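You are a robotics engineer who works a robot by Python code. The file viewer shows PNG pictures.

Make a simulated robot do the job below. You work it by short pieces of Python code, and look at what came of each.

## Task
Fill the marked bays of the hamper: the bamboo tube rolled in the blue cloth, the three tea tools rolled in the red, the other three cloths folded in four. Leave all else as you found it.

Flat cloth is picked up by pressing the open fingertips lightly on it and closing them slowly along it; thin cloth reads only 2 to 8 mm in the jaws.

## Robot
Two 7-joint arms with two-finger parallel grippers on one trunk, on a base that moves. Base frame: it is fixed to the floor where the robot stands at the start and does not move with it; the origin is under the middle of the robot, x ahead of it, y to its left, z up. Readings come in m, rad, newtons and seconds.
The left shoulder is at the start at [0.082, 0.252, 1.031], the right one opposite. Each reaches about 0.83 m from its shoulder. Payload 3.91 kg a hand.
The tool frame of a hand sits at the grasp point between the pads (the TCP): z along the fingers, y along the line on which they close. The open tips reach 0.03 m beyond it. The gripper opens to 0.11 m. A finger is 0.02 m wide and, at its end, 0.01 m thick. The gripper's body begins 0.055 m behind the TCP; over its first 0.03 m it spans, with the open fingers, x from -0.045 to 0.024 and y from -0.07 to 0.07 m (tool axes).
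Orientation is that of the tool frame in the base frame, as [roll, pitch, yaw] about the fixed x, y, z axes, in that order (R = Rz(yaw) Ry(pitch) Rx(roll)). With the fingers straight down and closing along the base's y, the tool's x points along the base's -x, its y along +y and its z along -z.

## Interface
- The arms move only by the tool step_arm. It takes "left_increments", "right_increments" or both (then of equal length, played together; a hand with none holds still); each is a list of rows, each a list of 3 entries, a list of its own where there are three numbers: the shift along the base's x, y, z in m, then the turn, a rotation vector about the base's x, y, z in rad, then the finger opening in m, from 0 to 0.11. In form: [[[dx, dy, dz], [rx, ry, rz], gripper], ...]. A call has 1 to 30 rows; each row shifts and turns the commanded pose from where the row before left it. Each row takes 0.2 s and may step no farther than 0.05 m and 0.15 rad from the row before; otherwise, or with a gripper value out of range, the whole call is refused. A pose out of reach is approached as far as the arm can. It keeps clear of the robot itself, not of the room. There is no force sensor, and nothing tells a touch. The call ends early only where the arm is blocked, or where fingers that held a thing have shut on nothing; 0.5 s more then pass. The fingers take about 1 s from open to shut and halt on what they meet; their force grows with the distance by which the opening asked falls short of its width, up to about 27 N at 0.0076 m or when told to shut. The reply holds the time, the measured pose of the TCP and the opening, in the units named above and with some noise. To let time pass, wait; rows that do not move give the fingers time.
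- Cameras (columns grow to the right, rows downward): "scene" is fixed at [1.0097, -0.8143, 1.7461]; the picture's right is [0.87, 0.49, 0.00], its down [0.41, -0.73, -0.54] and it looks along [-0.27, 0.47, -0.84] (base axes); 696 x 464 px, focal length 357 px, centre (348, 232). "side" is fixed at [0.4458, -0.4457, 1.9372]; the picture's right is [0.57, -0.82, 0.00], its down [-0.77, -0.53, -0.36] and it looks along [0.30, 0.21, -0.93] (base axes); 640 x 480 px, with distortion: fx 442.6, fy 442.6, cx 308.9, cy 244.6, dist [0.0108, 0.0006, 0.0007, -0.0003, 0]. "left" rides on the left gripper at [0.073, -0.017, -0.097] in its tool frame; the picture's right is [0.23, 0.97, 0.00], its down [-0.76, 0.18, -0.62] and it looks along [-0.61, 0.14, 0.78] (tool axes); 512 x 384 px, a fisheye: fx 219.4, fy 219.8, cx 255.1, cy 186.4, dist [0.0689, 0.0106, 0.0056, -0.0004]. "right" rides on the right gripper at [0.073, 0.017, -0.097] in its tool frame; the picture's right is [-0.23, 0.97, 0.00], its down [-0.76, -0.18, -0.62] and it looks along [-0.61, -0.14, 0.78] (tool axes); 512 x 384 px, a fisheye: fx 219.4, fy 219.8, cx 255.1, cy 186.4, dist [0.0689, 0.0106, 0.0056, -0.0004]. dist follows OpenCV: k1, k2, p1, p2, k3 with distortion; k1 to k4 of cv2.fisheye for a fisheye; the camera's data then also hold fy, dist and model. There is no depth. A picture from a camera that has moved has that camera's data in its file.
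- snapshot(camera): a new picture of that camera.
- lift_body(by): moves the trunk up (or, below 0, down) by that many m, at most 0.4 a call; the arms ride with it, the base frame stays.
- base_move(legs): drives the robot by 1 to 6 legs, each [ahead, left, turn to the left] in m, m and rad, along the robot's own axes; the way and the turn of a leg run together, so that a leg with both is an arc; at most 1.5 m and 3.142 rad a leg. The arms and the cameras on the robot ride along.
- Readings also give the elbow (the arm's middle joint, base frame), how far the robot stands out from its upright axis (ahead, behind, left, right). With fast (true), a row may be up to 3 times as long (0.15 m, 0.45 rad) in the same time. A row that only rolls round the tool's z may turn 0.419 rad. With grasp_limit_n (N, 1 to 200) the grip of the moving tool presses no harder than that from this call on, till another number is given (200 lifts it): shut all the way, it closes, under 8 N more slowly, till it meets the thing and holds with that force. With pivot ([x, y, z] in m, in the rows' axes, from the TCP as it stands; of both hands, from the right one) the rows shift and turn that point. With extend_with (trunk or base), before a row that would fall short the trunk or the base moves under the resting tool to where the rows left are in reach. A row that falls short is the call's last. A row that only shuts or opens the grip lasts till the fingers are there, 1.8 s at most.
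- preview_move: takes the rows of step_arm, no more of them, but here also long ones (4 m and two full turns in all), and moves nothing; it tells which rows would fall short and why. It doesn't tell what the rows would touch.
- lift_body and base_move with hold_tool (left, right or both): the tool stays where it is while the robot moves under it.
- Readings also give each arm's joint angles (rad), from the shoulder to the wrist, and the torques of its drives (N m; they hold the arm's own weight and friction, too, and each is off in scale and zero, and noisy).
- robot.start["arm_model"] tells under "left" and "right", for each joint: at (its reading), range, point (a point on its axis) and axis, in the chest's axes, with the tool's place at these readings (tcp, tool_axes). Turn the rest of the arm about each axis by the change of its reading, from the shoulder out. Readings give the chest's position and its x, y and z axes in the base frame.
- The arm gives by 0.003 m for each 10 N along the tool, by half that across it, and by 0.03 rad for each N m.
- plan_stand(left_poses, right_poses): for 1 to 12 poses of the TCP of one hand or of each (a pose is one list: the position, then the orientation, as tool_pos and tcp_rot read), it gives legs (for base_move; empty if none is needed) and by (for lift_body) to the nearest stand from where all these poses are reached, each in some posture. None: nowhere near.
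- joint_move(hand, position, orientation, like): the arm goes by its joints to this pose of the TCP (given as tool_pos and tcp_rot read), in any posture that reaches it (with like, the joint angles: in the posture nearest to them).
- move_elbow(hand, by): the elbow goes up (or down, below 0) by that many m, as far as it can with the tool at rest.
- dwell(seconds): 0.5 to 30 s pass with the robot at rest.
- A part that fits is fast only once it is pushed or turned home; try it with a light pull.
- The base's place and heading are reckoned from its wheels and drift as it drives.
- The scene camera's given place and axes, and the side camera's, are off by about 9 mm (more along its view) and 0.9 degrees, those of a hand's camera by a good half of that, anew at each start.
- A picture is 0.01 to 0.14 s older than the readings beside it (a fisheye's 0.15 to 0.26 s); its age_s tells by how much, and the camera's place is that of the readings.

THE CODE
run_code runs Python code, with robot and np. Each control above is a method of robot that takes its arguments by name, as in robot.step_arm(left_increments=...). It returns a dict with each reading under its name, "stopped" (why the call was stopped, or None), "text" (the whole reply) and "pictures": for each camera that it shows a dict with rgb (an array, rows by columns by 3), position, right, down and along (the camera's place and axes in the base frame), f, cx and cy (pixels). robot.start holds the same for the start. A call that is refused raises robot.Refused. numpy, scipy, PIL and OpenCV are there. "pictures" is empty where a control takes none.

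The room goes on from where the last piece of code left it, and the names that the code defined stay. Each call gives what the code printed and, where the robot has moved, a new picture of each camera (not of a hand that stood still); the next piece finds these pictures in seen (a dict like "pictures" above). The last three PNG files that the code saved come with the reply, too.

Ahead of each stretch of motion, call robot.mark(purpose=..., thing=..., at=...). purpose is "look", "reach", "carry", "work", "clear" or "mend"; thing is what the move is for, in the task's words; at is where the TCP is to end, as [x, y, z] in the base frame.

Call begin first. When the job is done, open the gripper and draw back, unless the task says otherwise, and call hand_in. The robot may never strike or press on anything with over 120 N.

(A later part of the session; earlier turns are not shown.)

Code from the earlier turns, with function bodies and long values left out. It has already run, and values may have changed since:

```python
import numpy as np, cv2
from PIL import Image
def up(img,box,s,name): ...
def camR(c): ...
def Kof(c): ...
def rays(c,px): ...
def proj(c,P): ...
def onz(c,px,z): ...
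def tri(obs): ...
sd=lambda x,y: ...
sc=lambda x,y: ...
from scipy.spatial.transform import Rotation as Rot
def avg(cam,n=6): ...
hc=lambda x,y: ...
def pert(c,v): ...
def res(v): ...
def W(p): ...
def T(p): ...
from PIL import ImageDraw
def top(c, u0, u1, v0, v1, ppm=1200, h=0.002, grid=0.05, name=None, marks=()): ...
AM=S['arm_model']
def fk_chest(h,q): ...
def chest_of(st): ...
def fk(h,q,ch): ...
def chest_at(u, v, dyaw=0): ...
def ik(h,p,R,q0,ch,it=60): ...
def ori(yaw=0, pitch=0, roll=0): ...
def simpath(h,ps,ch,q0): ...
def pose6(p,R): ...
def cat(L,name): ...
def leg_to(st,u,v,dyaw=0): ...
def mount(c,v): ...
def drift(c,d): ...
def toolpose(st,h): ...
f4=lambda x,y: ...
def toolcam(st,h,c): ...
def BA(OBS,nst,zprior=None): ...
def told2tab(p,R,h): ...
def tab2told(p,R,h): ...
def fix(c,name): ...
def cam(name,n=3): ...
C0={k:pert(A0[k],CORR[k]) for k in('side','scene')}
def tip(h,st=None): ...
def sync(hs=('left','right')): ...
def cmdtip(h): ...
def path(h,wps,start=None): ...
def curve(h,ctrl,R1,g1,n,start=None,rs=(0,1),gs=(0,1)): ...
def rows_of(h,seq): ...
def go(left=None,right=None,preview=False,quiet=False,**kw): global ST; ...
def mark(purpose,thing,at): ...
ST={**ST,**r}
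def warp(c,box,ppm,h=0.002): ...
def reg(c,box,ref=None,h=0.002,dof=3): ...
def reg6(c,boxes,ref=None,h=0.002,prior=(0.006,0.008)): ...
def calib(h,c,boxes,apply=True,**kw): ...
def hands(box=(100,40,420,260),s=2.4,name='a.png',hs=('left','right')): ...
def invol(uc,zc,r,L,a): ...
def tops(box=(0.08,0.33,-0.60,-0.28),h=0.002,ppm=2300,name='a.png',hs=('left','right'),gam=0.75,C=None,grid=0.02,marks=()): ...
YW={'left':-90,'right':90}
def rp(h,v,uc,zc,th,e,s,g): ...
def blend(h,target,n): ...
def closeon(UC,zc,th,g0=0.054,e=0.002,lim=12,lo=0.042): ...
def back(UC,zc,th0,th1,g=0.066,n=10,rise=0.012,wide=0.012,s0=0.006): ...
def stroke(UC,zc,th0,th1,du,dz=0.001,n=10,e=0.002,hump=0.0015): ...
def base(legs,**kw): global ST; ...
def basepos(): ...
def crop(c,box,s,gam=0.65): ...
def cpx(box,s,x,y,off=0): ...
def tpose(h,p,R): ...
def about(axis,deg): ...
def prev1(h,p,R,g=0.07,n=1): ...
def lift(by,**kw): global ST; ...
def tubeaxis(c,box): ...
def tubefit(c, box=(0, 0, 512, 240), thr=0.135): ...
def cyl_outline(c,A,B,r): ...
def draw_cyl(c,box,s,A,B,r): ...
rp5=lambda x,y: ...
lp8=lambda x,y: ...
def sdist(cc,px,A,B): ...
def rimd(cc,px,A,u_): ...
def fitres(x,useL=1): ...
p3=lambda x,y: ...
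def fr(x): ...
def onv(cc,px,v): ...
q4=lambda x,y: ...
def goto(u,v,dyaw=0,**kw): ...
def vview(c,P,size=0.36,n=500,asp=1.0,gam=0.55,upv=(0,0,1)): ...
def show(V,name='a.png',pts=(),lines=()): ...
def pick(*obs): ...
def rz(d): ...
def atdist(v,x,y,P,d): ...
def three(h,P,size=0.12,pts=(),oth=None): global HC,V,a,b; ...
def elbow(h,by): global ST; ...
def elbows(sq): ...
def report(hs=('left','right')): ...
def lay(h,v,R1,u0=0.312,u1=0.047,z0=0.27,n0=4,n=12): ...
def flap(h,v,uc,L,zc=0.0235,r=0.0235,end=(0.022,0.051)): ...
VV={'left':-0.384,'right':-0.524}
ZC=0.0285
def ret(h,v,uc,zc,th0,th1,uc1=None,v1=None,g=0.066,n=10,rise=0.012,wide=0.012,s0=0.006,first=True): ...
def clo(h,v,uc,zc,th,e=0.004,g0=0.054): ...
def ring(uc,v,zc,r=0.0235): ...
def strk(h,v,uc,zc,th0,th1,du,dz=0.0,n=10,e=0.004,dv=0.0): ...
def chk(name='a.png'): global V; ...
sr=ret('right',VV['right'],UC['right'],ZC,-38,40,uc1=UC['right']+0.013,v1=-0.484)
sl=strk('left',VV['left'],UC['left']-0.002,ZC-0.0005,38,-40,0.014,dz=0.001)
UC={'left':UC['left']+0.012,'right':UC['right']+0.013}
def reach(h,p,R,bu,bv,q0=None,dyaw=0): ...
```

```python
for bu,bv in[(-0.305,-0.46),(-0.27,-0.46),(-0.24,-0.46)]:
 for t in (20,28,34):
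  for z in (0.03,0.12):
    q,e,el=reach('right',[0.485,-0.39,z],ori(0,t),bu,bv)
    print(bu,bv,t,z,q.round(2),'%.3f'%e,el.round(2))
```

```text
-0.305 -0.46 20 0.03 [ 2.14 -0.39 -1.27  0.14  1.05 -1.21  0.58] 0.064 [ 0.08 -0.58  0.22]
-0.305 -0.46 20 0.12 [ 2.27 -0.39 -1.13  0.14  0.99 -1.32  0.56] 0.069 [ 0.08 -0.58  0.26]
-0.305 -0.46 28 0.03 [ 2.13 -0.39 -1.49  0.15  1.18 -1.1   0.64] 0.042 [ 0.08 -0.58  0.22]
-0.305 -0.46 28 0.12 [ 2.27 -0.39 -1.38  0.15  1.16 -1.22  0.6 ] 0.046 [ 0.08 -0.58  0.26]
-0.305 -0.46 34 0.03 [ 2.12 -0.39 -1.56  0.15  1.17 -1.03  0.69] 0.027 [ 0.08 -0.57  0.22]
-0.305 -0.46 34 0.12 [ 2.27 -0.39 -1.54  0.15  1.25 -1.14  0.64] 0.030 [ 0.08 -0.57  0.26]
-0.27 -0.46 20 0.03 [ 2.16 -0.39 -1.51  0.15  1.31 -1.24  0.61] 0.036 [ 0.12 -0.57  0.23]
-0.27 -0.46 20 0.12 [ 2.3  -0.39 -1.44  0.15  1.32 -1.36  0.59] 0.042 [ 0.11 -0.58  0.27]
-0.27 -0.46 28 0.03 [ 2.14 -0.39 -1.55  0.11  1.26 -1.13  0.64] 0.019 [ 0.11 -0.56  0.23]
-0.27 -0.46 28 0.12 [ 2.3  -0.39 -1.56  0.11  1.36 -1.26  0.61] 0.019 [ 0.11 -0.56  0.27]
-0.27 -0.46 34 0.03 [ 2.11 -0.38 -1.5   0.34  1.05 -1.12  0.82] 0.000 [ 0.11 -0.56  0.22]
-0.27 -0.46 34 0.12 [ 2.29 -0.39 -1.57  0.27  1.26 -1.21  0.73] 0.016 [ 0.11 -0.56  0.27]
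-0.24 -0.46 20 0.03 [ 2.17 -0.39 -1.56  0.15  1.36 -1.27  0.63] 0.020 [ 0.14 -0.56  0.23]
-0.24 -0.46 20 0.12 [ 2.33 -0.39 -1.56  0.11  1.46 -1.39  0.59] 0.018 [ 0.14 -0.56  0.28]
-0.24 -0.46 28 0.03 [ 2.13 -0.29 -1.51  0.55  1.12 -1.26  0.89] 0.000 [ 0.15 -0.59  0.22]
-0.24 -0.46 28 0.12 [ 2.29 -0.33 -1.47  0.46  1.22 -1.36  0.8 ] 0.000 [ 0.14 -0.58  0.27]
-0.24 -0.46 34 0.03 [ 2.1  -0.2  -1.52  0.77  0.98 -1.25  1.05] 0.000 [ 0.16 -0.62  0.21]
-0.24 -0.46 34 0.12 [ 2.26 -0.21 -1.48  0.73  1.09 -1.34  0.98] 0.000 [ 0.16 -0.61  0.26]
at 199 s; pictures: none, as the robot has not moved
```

```python
report()
for bu,bv in[(-0.19,-0.40),(-0.18,-0.40)]:
  for z in (0.03,0.12):
    q,e,el=reach('right',[0.485,-0.39,z],ori(0,15),bu,bv); print(bu,bv,z,q.round(2),'%.3f'%e,el.round(2))
def rpt(h,v,uc,zc,th,e,s,g,tilt):
    p,R,g=rp(h,v,uc,zc,th,e,s,g)
    return (p,Rot.from_euler('y',-th,degrees=True).as_matrix()@ori(YW[h],0,tilt),g)
uc=UC['right']-0.002; vR=-0.474
s=blend('right',rpt('right',vR,uc,ZC,36,0.0,0.005,0.064,15),3)
s+=[rpt('right',vR,uc,ZC,36,0.003,0.002,0.054,15),rpt('right',vR,uc,ZC,36,0.004,0,0.04,15),rpt('right',vR,uc,ZC,36,0.004,0,0.0,15)]
go(right=s,preview=True)
```

```text
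left tip [ 0.1887 -0.3845  0.027 ] err [ 0.2 -0.5  1. ] rot [-0.1 -0.5  0.1] open 0.0473 q [ 2.15  0.21 -1.66  1.09  2.15 -1.91 -0.63] tau [22.25, 1.25, 8.25, 0.04, 0.51, -0.68] elbow [ 0.11 -0.16  0.22]
right tip [ 0.1918 -0.4833  0.0322] err [ 0.4  0.7 -0.9] rot [-0.1  0.2 -0. ] open 0.0664 q [ 2.38  0.27 -1.87  2.15  0.95 -1.5   0.41] tau [14.76, 0.74, 7.86, -1.05, -0.54, -0.35] elbow [ 0.1  -0.76  0.29]
-0.19 -0.4 0.03 [ 2.16 -0.03 -1.52  0.93  1.32 -1.45  0.96] 0.000 [ 0.22 -0.61  0.23]
-0.19 -0.4 0.12 [ 2.31 -0.06 -1.48  0.85  1.42 -1.56  0.9 ] 0.000 [ 0.22 -0.6   0.28]
-0.18 -0.4 0.03 [ 2.16 -0.   -1.52  1.    1.32 -1.47  1.  ] 0.000 [ 0.23 -0.62  0.23]
-0.18 -0.4 0.12 [ 2.31 -0.03 -1.48  0.93  1.42 -1.57  0.95] 0.000 [ 0.23 -0.61  0.28]
right rows 6 max step 0.004 0.090
every row is in reach
at 199 s; pictures: scene, side
```

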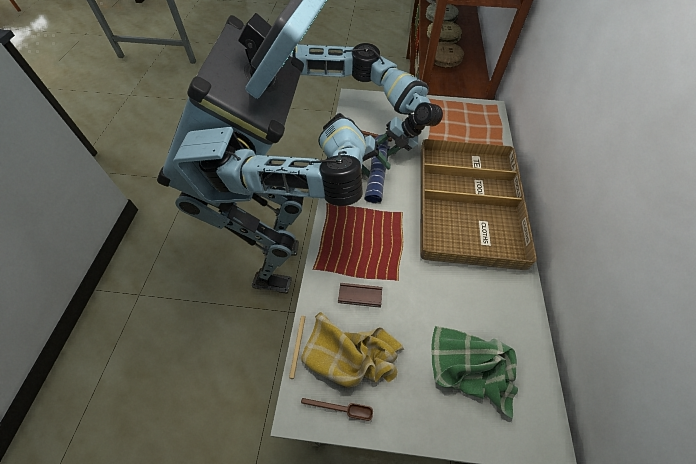

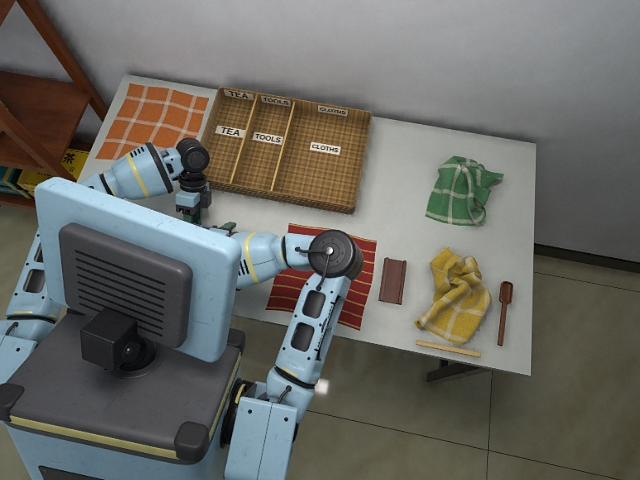

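```python
mark('reach','bamboo tube in the blue cloth',[uc,vR,ZC])
go(right=s,grasp_limit_n=20)
assert 0.043<ST['right_opening']<0.057
mark('work','bamboo tube in the blue cloth',[uc+0.012,vR,ZC])
sl=[rp('left',VV['left'],UC['left'],ZC,-40,0.0,-0.005,0.066)]
go(left=sl,grasp_limit_n=20)
sl=curve('left',[[UC['left']+0.03,-0.384,0.075],[0.21,-0.35,0.13],[0.15,-0.19,0.15]],ori(-14),0.05,13,rs=(0.15,1),gs=(0.5,1))
sr=[rpt('right',vR,uc,ZC,36,0.004,0,0.0,15)]*3+[rpt('right',vR,uc+0.012*i/7,ZC,36-36*i/7,0.004,0,0.0,15) for i in range(1,8)]
elbows({'left':sl,'right':sr})
go(left=sl,right=sr,grasp_limit_n=20)
HC=hands(box=(0,0,512,384),s=1.6,name='b.png')
```

```text
clock 201.0 wall 10
right tip [ 0.1879 -0.4732  0.0245] err [ 0.1  0.8 -0.8] rot [ 0.2 -0.  -0.2] open 0.0466 q [ 2.3   0.45 -1.84  2.22  0.85 -1.23  0.31] tau [15.4, 0.09, 7.33, -0.39, -0.61, -0.02] elbow [ 0.09 -0.82  0.27]
clock 201.7 wall 3
left tip [ 0.1872 -0.3842  0.0326] err [ 0.1 -0.2  0.9] rot [ 0.  -0.2  0.1] open 0.0662 q [ 2.15  0.21 -1.66  1.09  2.15 -1.92 -0.62] tau [21.41, 0.73, 8.12, -0.43, 0.36, -0.53] elbow [ 0.1  -0.16  0.23]
left lowest elbow (model) [ 0.11 -0.16  0.23] end elbow [-0.04  0.06  0.31] end q [ 2.56  0.99 -1.62  2.    1.88 -1.74  0.78] ik err 0.000
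right lowest elbow (model) [ 0.09 -0.81  0.27] end elbow [ 0.09 -0.81  0.27] end q [ 2.28  0.42 -1.71  1.75  1.73 -1.21 -0.27] ik err 0.000
clock 204.9 wall 14
left tip [ 0.1503 -0.1896  0.1504] err [0.3 0.4 0.4] rot [ 0.1  0.1 -0.1] open 0.0495 q [ 2.7   0.98 -1.79  2.    1.93 -1.66  0.75] tau [14.0, -3.53, 8.15, -2.11, -0.07, 0.0] elbow [-0.04  0.06  0.33]
right tip [ 0.1978 -0.4734  0.0239] err [ 0.3  0.6 -0.6] rot [ 0. -0.  0.] open 0.0464 q [ 2.27  0.42 -1.7   1.75  1.72 -1.22 -0.26] tau [17.73, 0.2, 9.15, -0.77, 0.1, 0.27] elbow [ 0.09 -0.81  0.26]
at 205 s; pictures: scene, right, left, side, b.png
```

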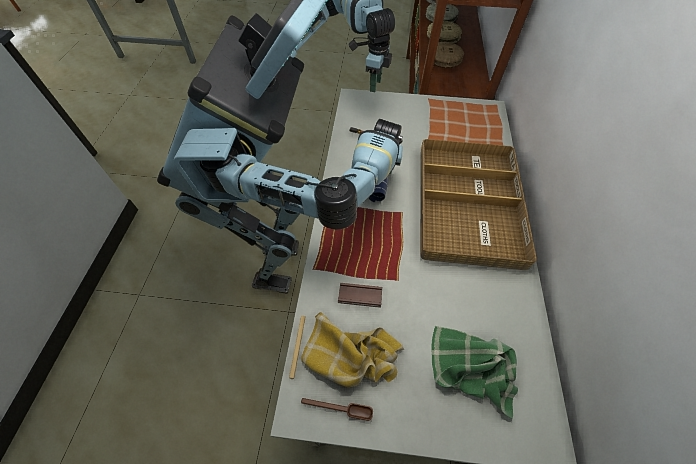

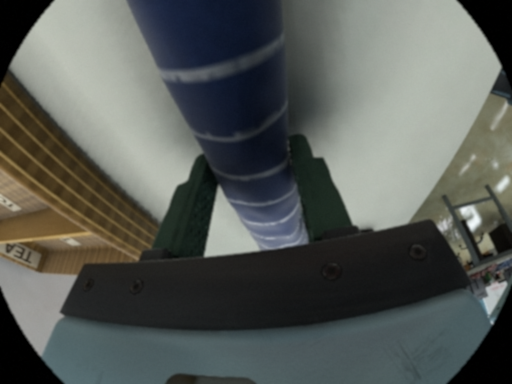

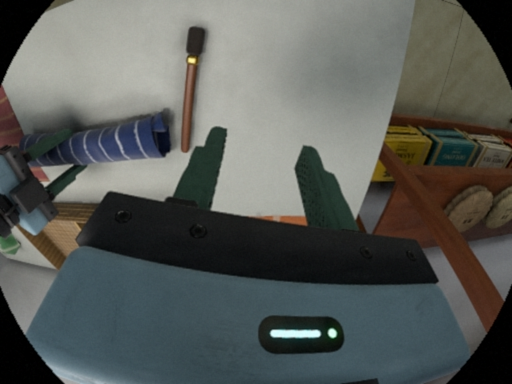

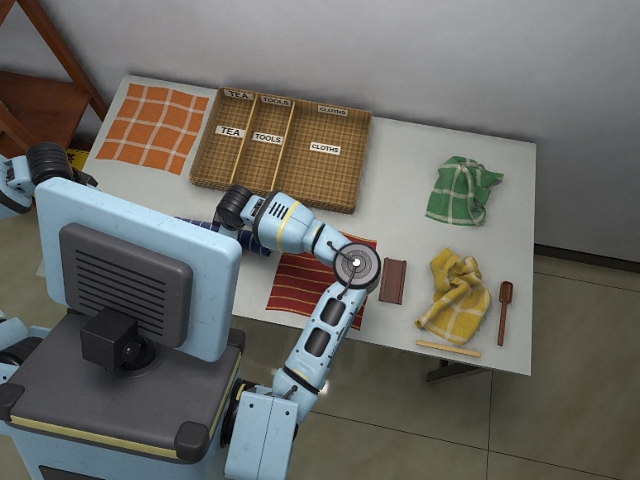

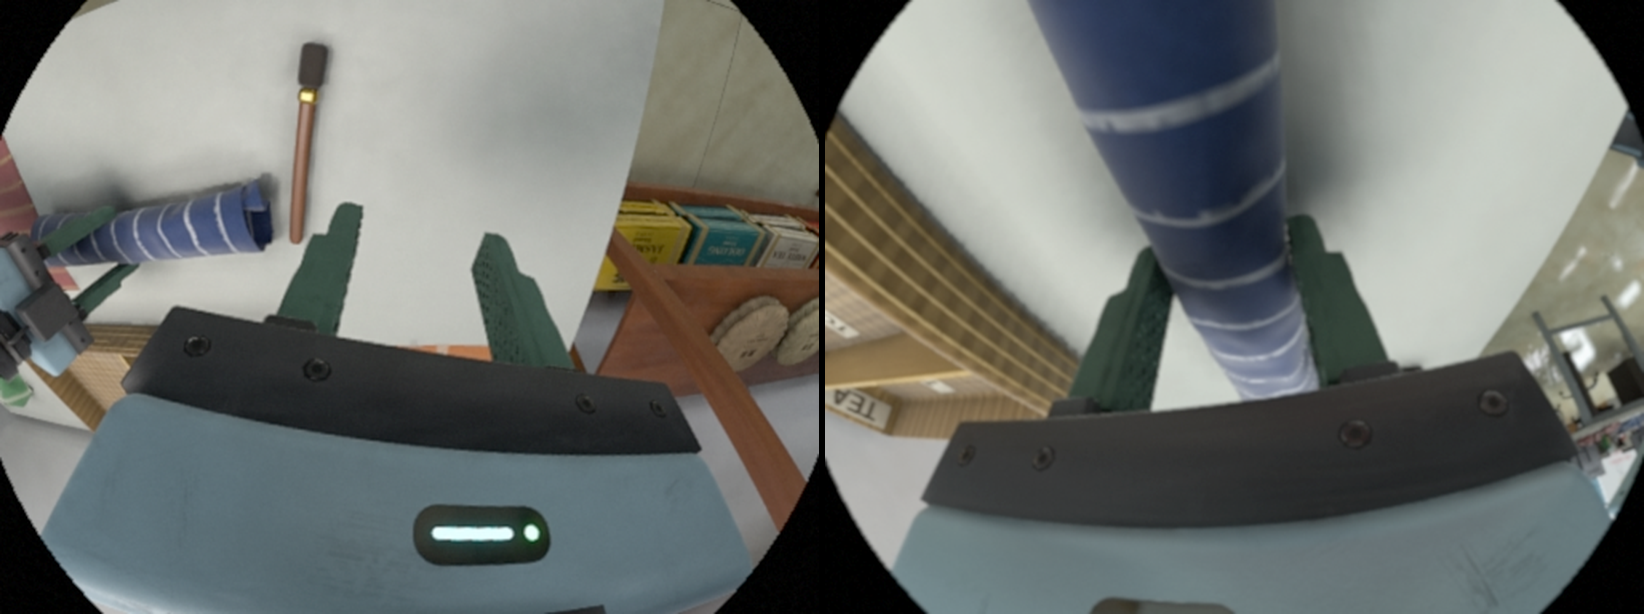

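```python
mark('carry','bamboo tube rolled in the blue cloth',[0.48,-0.39,0.03])
sr=curve('right',[[0.203,-0.474,0.10],[0.26,-0.47,0.125],[0.367,-0.455,0.12]],ori(0,15),0.0,16,rs=(0.15,1))
elbows({'right':sr})
go(right=sr,preview=True)
go(right=sr,grasp_limit_n=20)
assert ST['right_opening']>0.043
HC=hands(box=(0,0,512,384),s=1.6,name='b.png')
```

```text
right lowest elbow (model) [ 0.09 -0.81  0.27] end elbow [ 0.1  -0.67  0.32] end q [ 2.46 -0.01 -1.8   0.93  1.73 -1.41  0.92] ik err 0.000
right rows 16 max step 0.018 0.115
every row is in reach
clock 208.8 wall 17
right tip [ 0.3674 -0.455   0.1199] err [ 0.4 -0.  -0.1] rot [-0.1 -0.2  0. ] open 0.0462 q [ 2.45 -0.01 -1.8   0.93  1.73 -1.4   0.92] tau [20.67, 1.14, 6.71, -2.61, -0.15, 0.12] elbow [ 0.1  -0.67  0.32]
at 210 s; pictures: scene, right, side, b.png
```

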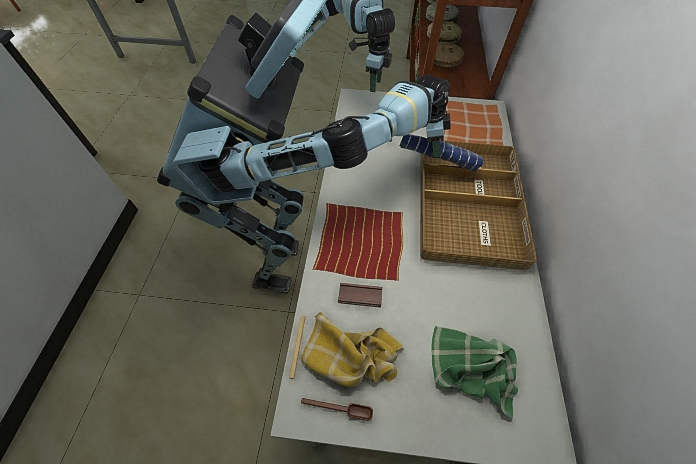

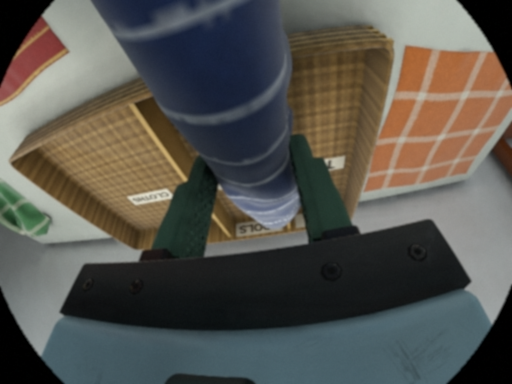

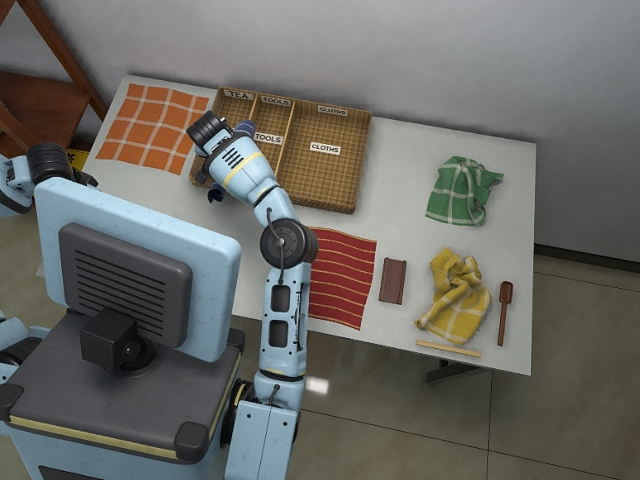

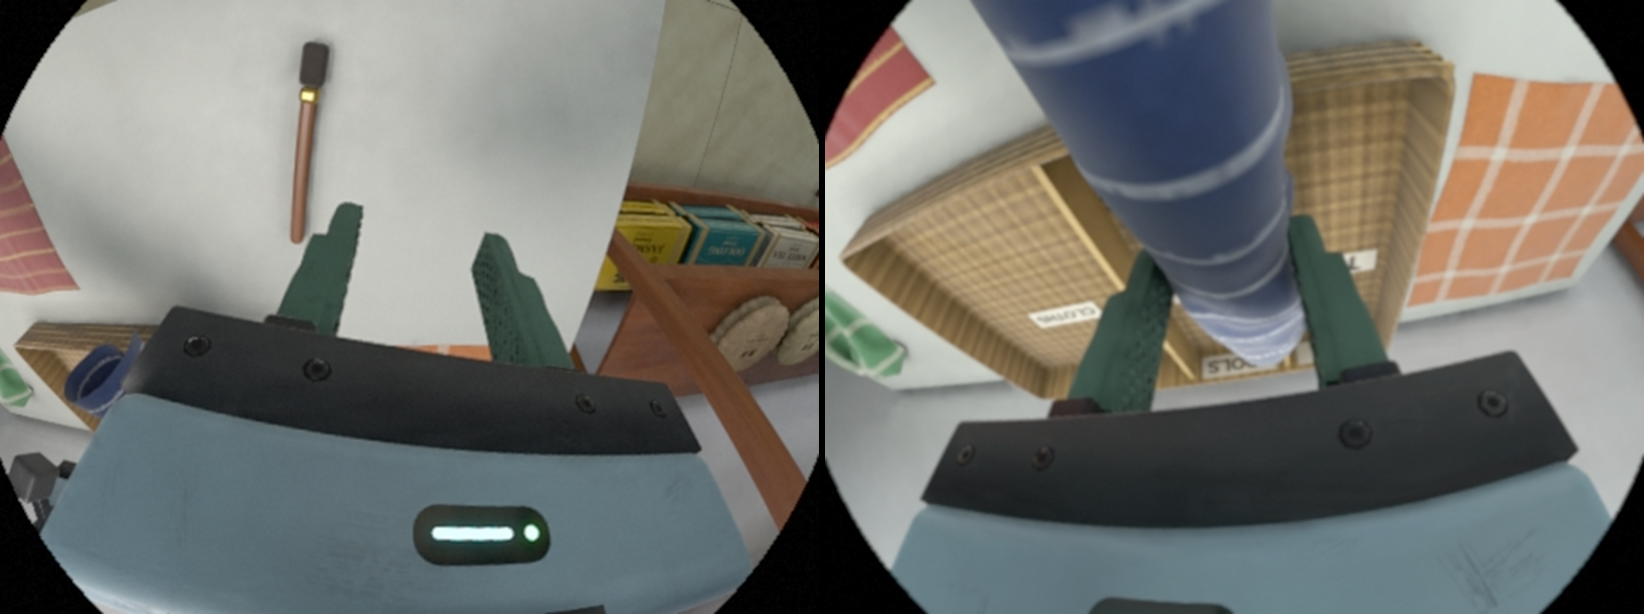

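```python
def wall(c,u0,u1,z0,z1,v,ppm=3000,grid=0.02,gam=0.6):
    Wd=int((u1-u0)*ppm); H=int((z1-z0)*ppm)
    uu,zz=np.meshgrid(u0+(np.arange(Wd)+.5)/ppm,z1-(np.arange(H)+.5)/ppm)
    px=proj(c,W(np.c_[uu.ravel(),np.full(uu.size,v),zz.ravel()])).astype(np.float32)
    im=cv2.remap(c['rgb'],px[:,0].reshape(H,Wd),px[:,1].reshape(H,Wd),cv2.INTER_CUBIC)
    I=Image.fromarray((255*(im/255.)**gam).astype(np.uint8)); D=ImageDraw.Draw(I,'RGBA')
    for u in np.arange(np.ceil(u0/grid)*grid,u1,grid):
        x=(u-u0)*ppm; D.line([(x,0),(x,H)],fill=(0,255,255,60)); D.text((x+2,2),'%.2f'%u,fill=(255,255,0,255))
    for z in np.arange(np.ceil(z0/grid)*grid,z1,grid):
        y=(z1-z)*ppm; D.line([(0,y),(Wd,y)],fill=(0,255,255,60)); D.text((2,y-10),'%.2f'%z,fill=(255,255,0,255))
    return I
cs=cam('scene',4); cd=cam('side',4)
wall(cs,0.2,0.6,0.0,0.22,-0.455).save('a.png')
V=[vview(cd,[0.39,-0.455,0.11],0.4,700,1.0,upv=(1,0,0)),vview(HC['left'],[0.25,-0.455,0.13],0.2,700,1.0)]
show(V,'b.png',pts=[[0.246,-0.455,0.124],[0.52,-0.455,0.124]])
```

```text
at 210 s; pictures: a.png, b.png
```

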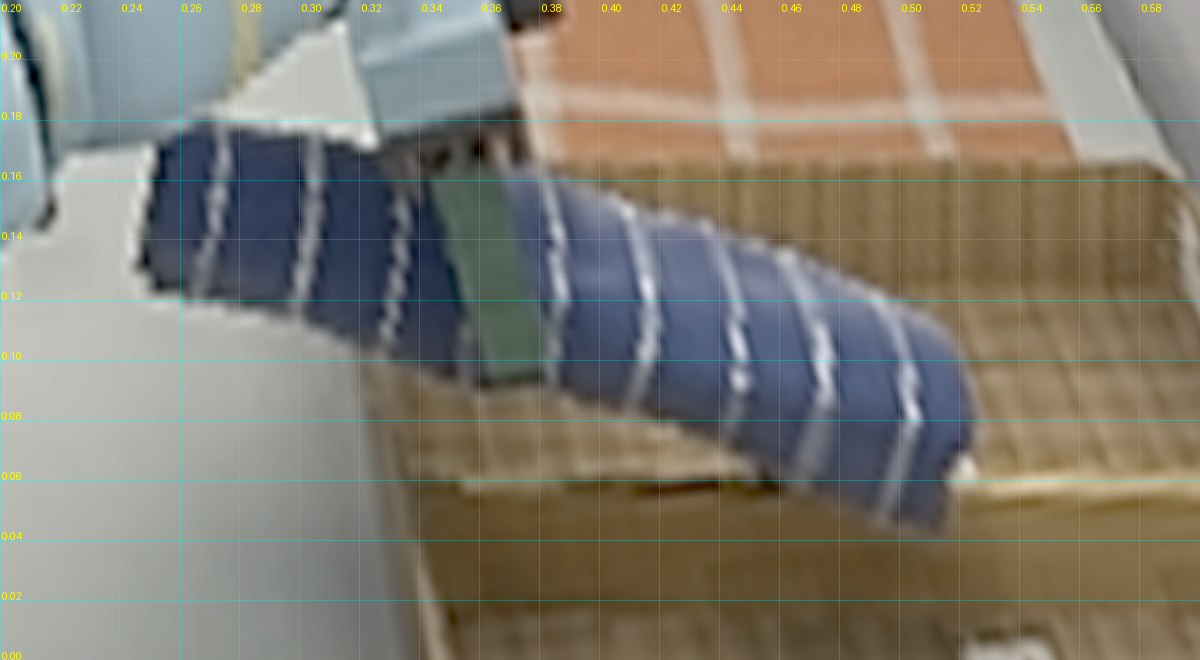

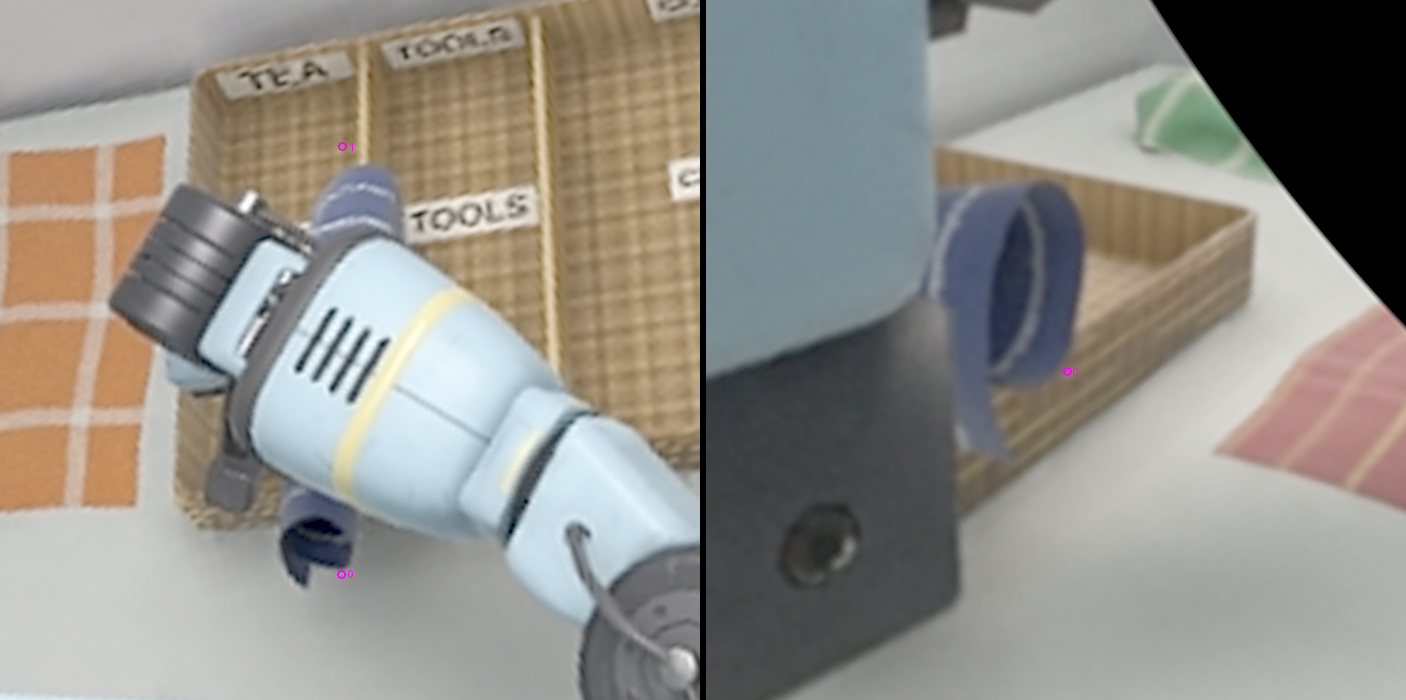

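```python
mark('carry','bamboo tube rolled in the blue cloth',[0.48,-0.39,0.03])
sr=curve('right',[[0.392,-0.425,0.118]],ori(0,28),0.0,4)
elbows({'right':sr})
go(right=sr,grasp_limit_n=200)
assert ST['right_opening']>0.043
goto(-0.215,-0.42)
report()
cs=cam('scene',4); cd=cam('side',4); HC={k:cam(k) for k in('left','right')}
p,R=tip('right')
wall(cs,0.3,0.7,0.0,0.22,p[1]).save('a.png')
V=[vview(cd,[0.5,-0.39,0.05],0.45,700,1.0,upv=(1,0,0)),vview(HC['left'],[0.4,-0.39,0.10],0.3,700,1.0)]
show(V,'b.png')
```

```text
right lowest elbow (model) [ 0.1  -0.66  0.32] end elbow [ 0.1  -0.66  0.32] end q [ 2.47 -0.05 -1.87  1.    1.56 -1.23  1.08] ik err 0.000
clock 210.7 wall 6
right tip [ 0.3922 -0.4238  0.1177] err [ 0.2  1.2 -0.3] rot [0.1 0.3 0.3] open 0.0462 q [ 2.46 -0.05 -1.85  0.99  1.56 -1.24  1.06] tau [20.76, 2.37, 6.4, -3.09, -0.52, 0.29] elbow [ 0.1  -0.66  0.32]
base  None clock 214.8 [-0.216 -0.422  0.006]
left tip [ 0.2375 -0.1509  0.1504] err [0. 0. 0.] rot [0. 0. 0.] open 0.0495 q [ 2.7   0.98 -1.79  2.    1.93 -1.66  0.75] tau [14.12, -3.16, 8.39, -1.92, -0.05, -0.1] elbow [0.04 0.1  0.33]
right tip [ 0.4788 -0.3848  0.1176] err [0. 0. 0.] rot [0. 0. 0.] open 0.0462 q [ 2.46 -0.04 -1.85  1.    1.55 -1.24  1.08] tau [21.13, 2.15, 6.61, -3.07, -0.55, 0.27] elbow [ 0.18 -0.62  0.32]
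at 215 s; pictures: scene, right, left, side, a.png, b.png
```

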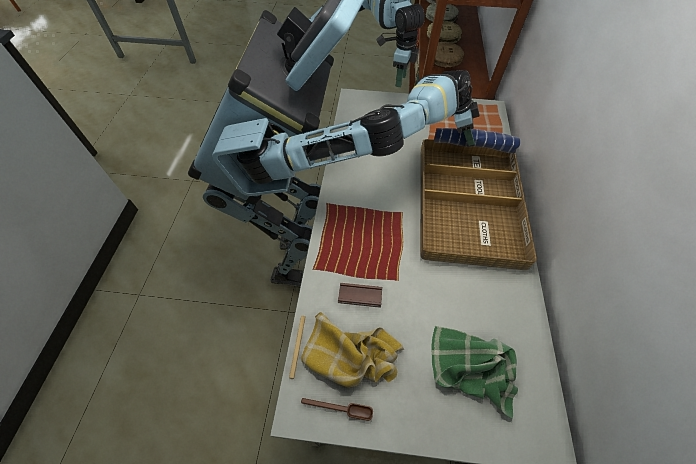

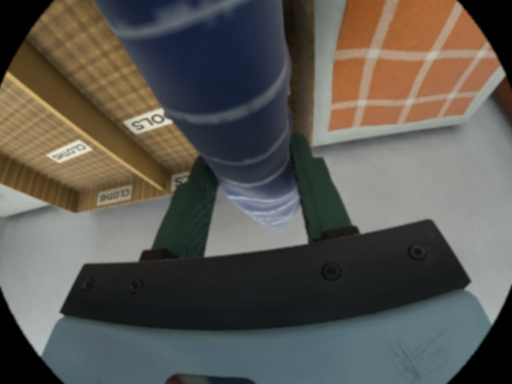

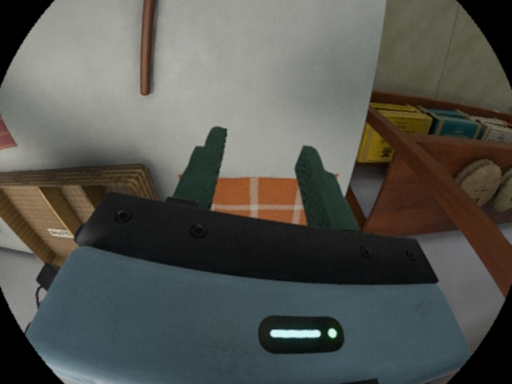

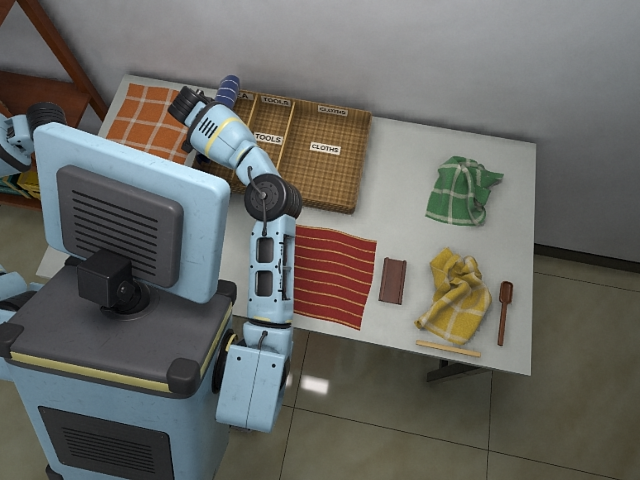

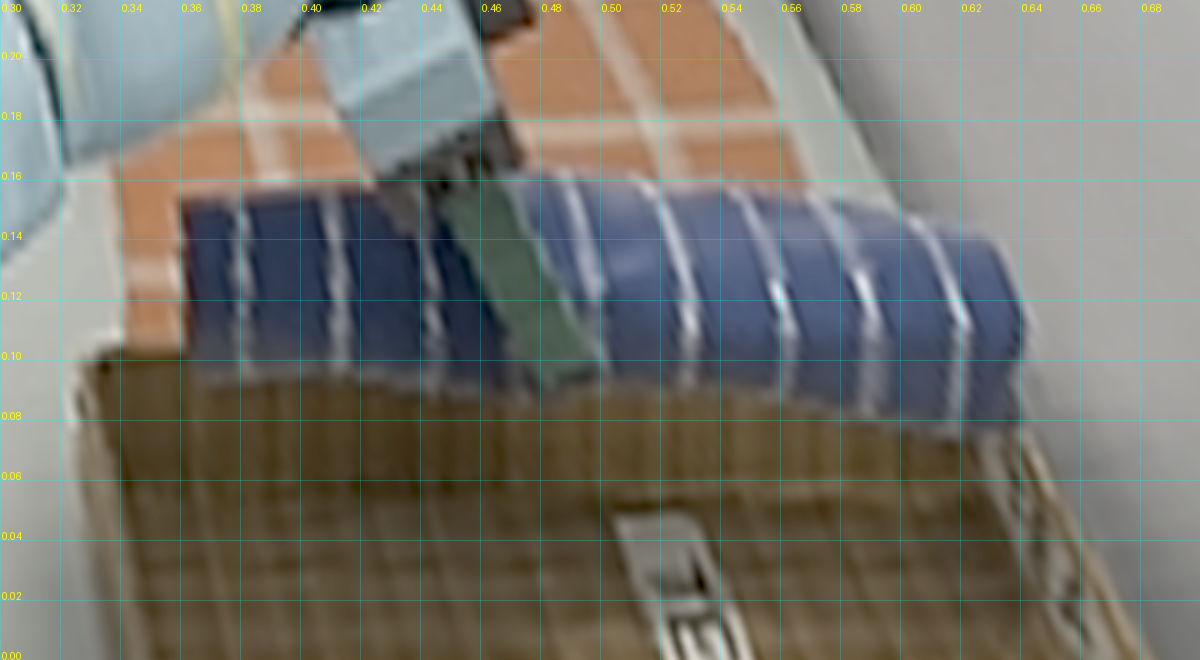

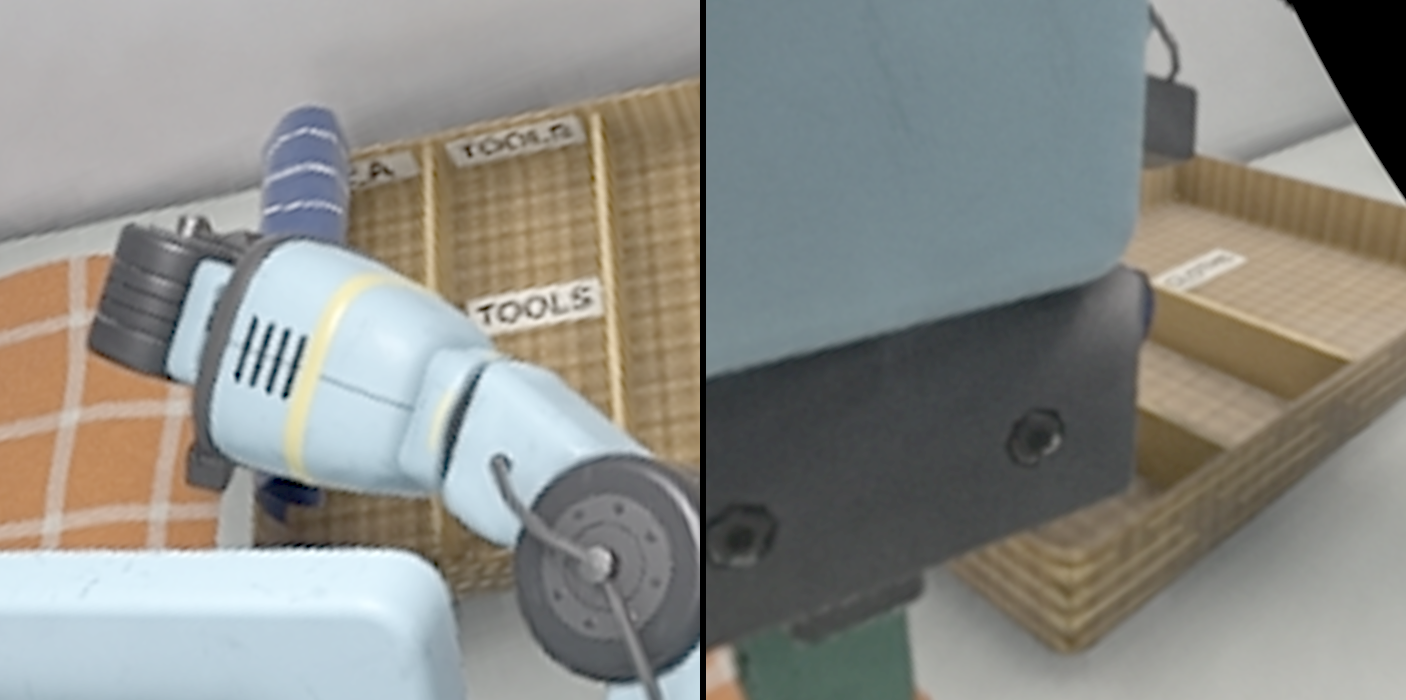

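```python
C={'side':C0['side'],'scene':C0['scene']} if isinstance(C0,dict) else None
print(type(C0), C0.keys() if isinstance(C0,dict) else len(C0))
tops(box=(0.31,0.69,-0.60,-0.30),h=0.052,ppm=2300,hs=('side','scene'),C=C,name='a.png')
C2={'side':cd,'scene':cs,'right':HC['right']}
tops(box=(0.44,0.58,-0.74,-0.44),h=0.005,ppm=1700,hs=('side','scene','right'),C=C2,name='b.png')
```

```text
<class 'dict'> dict_keys(['side', 'scene'])
at 215 s; pictures: a.png, b.png
```

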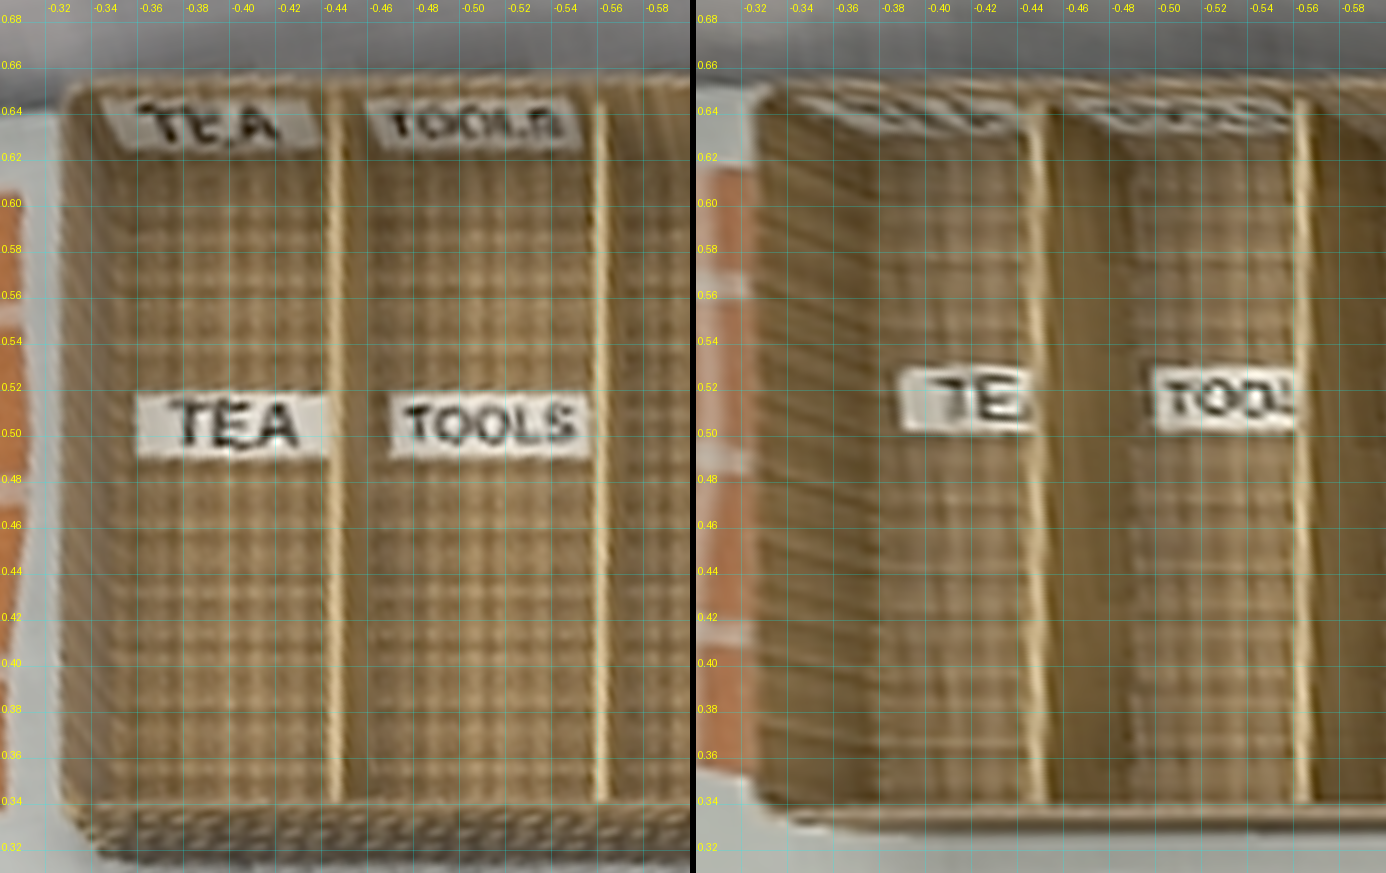

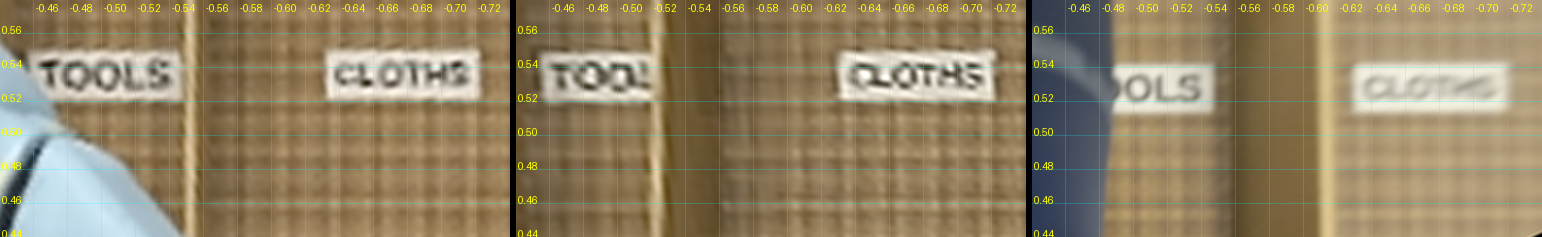

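```python
mark('carry','bamboo tube rolled in the blue cloth',[0.473,-0.383,0.024])
R=ori(0,29)
sr=curve('right',[[0.473,-0.41,0.108],[0.473,-0.416,0.082],[0.473,-0.400,0.052]],R,0.0,6)
sr+=path('right',[([0.473,-0.383,0.028],R,0.0,4),([0.473,-0.382,0.0245],R,0.0,2)],start=sr[-1])
elbows({'right':sr})
go(right=sr,grasp_limit_n=200)
cs=cam('scene',4); cd=cam('side',4); HC={k:cam(k) for k in('left','right')}
p,R=tip('right')
wall(cs,0.3,0.7,-0.04,0.14,p[1]).save('a.png')
V=[vview(cd,[0.5,-0.39,0.05],0.45,700,1.0,upv=(1,0,0)),vview(HC['left'],[0.4,-0.39,0.05],0.3,700,1.0)]
show(V,'b.png')
```

```text
right lowest elbow (model) [ 0.19 -0.62  0.28] end elbow [ 0.19 -0.62  0.28] end q [ 2.34 -0.04 -1.95  1.08  1.42 -1.11  1.23] ik err 0.000
clock 217.9 wall 13
right tip [ 0.4733 -0.3821  0.0243] err [ 0.3 -0.1 -0.2] rot [ 0.1 -0.1  0. ] open 0.0462 q [ 2.32 -0.04 -1.93  1.08  1.4  -1.11  1.23] tau [20.92, 0.87, 6.55, -2.27, -0.53, 0.25] elbow [ 0.19 -0.62  0.28]
at 218 s; pictures: scene, right, side, a.png, b.png
```

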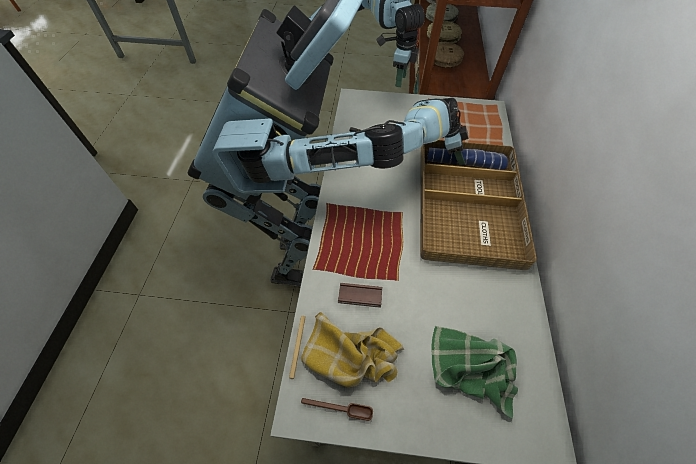

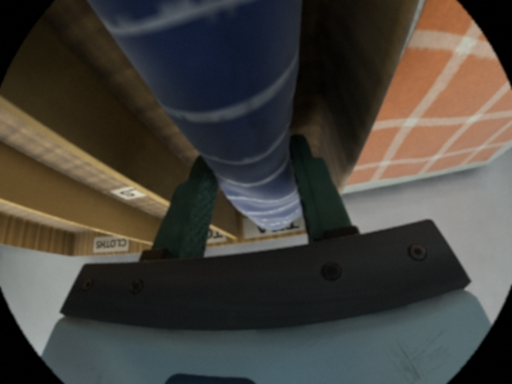

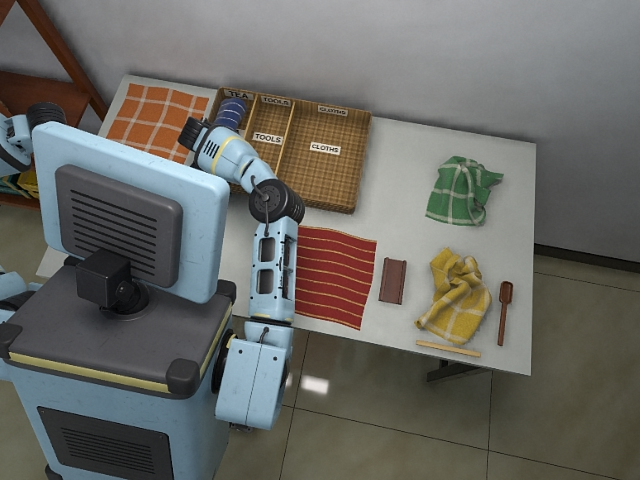

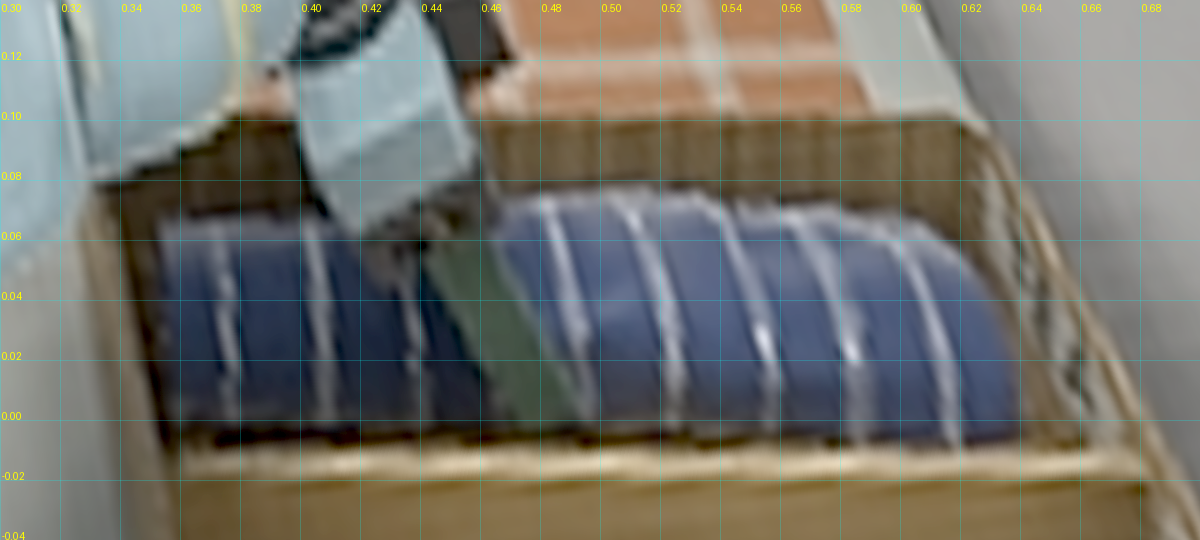

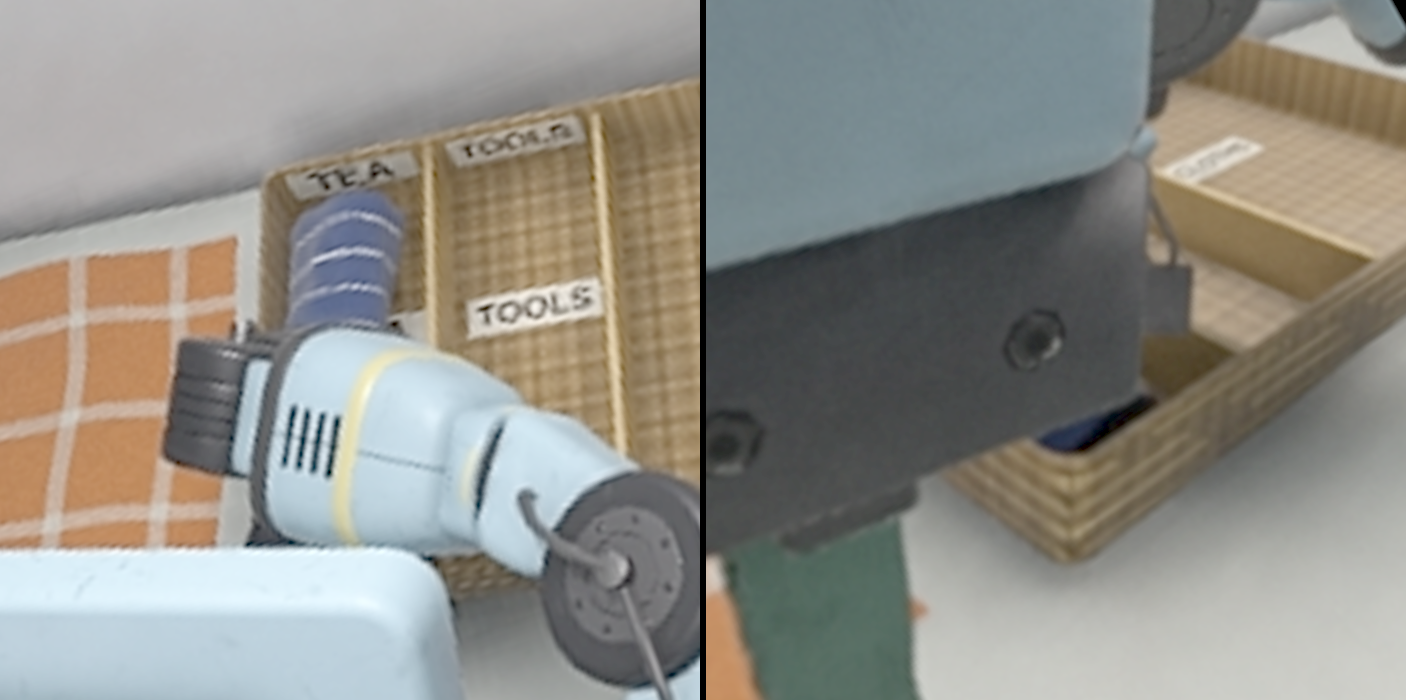

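```python
mark('clear','bamboo tube rolled in the blue cloth',[0.19,-0.765,0.13])
R=ori(0,29)
go(right=path('right',[([0.473,-0.382,0.022],R,0.0,1),(None,R,0.052,1),(None,R,0.062,1)]),grasp_limit_n=200)
sr=curve('right',[[0.452,-0.382,0.075],[0.44,-0.385,0.15],[0.33,-0.55,0.16],[0.19,-0.765,0.13]],ori(90),0.035,19,rs=(0.25,1),gs=(0.4,1))
elbows({'right':sr})
go(right=sr)
cs=cam('scene',4); cd=cam('side',4); HC={k:cam(k) for k in('left','right')}
tops(box=(0.31,0.69,-0.60,-0.30),h=0.04,ppm=2300,hs=('side','scene'),C={'side':cd,'scene':cs},name='a.png')
```

```text
clock 219.4 wall 5
right tip [ 0.4733 -0.3821  0.0219] err [ 0.3 -0.1 -0.1] rot [ 0.1 -0.2  0. ] open 0.0623 q [ 2.31 -0.04 -1.93  1.08  1.4  -1.11  1.23] tau [19.8, 0.77, 6.78, -2.43, -0.33, 0.12] elbow [ 0.19 -0.62  0.28]
right lowest elbow (model) [ 0.19 -0.63  0.29] end elbow [-0.02 -0.97  0.3 ] end q [ 2.7   1.27 -1.8   2.16  1.86 -1.72 -0.68] ik err 0.000
clock 223.8 wall 3
right tip [ 0.1895 -0.7649  0.1294] err [-0.5  0.1 -0.6] rot [-0.   0.3  0.2] open 0.0341 q [ 2.62  1.28 -1.7   2.15  1.85 -1.75 -0.67] tau [9.71, -5.31, 7.08, -1.9, 0.02, -0.11] elbow [-0.02 -0.98  0.28]
at 224 s; pictures: scene, right, side, a.png
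```

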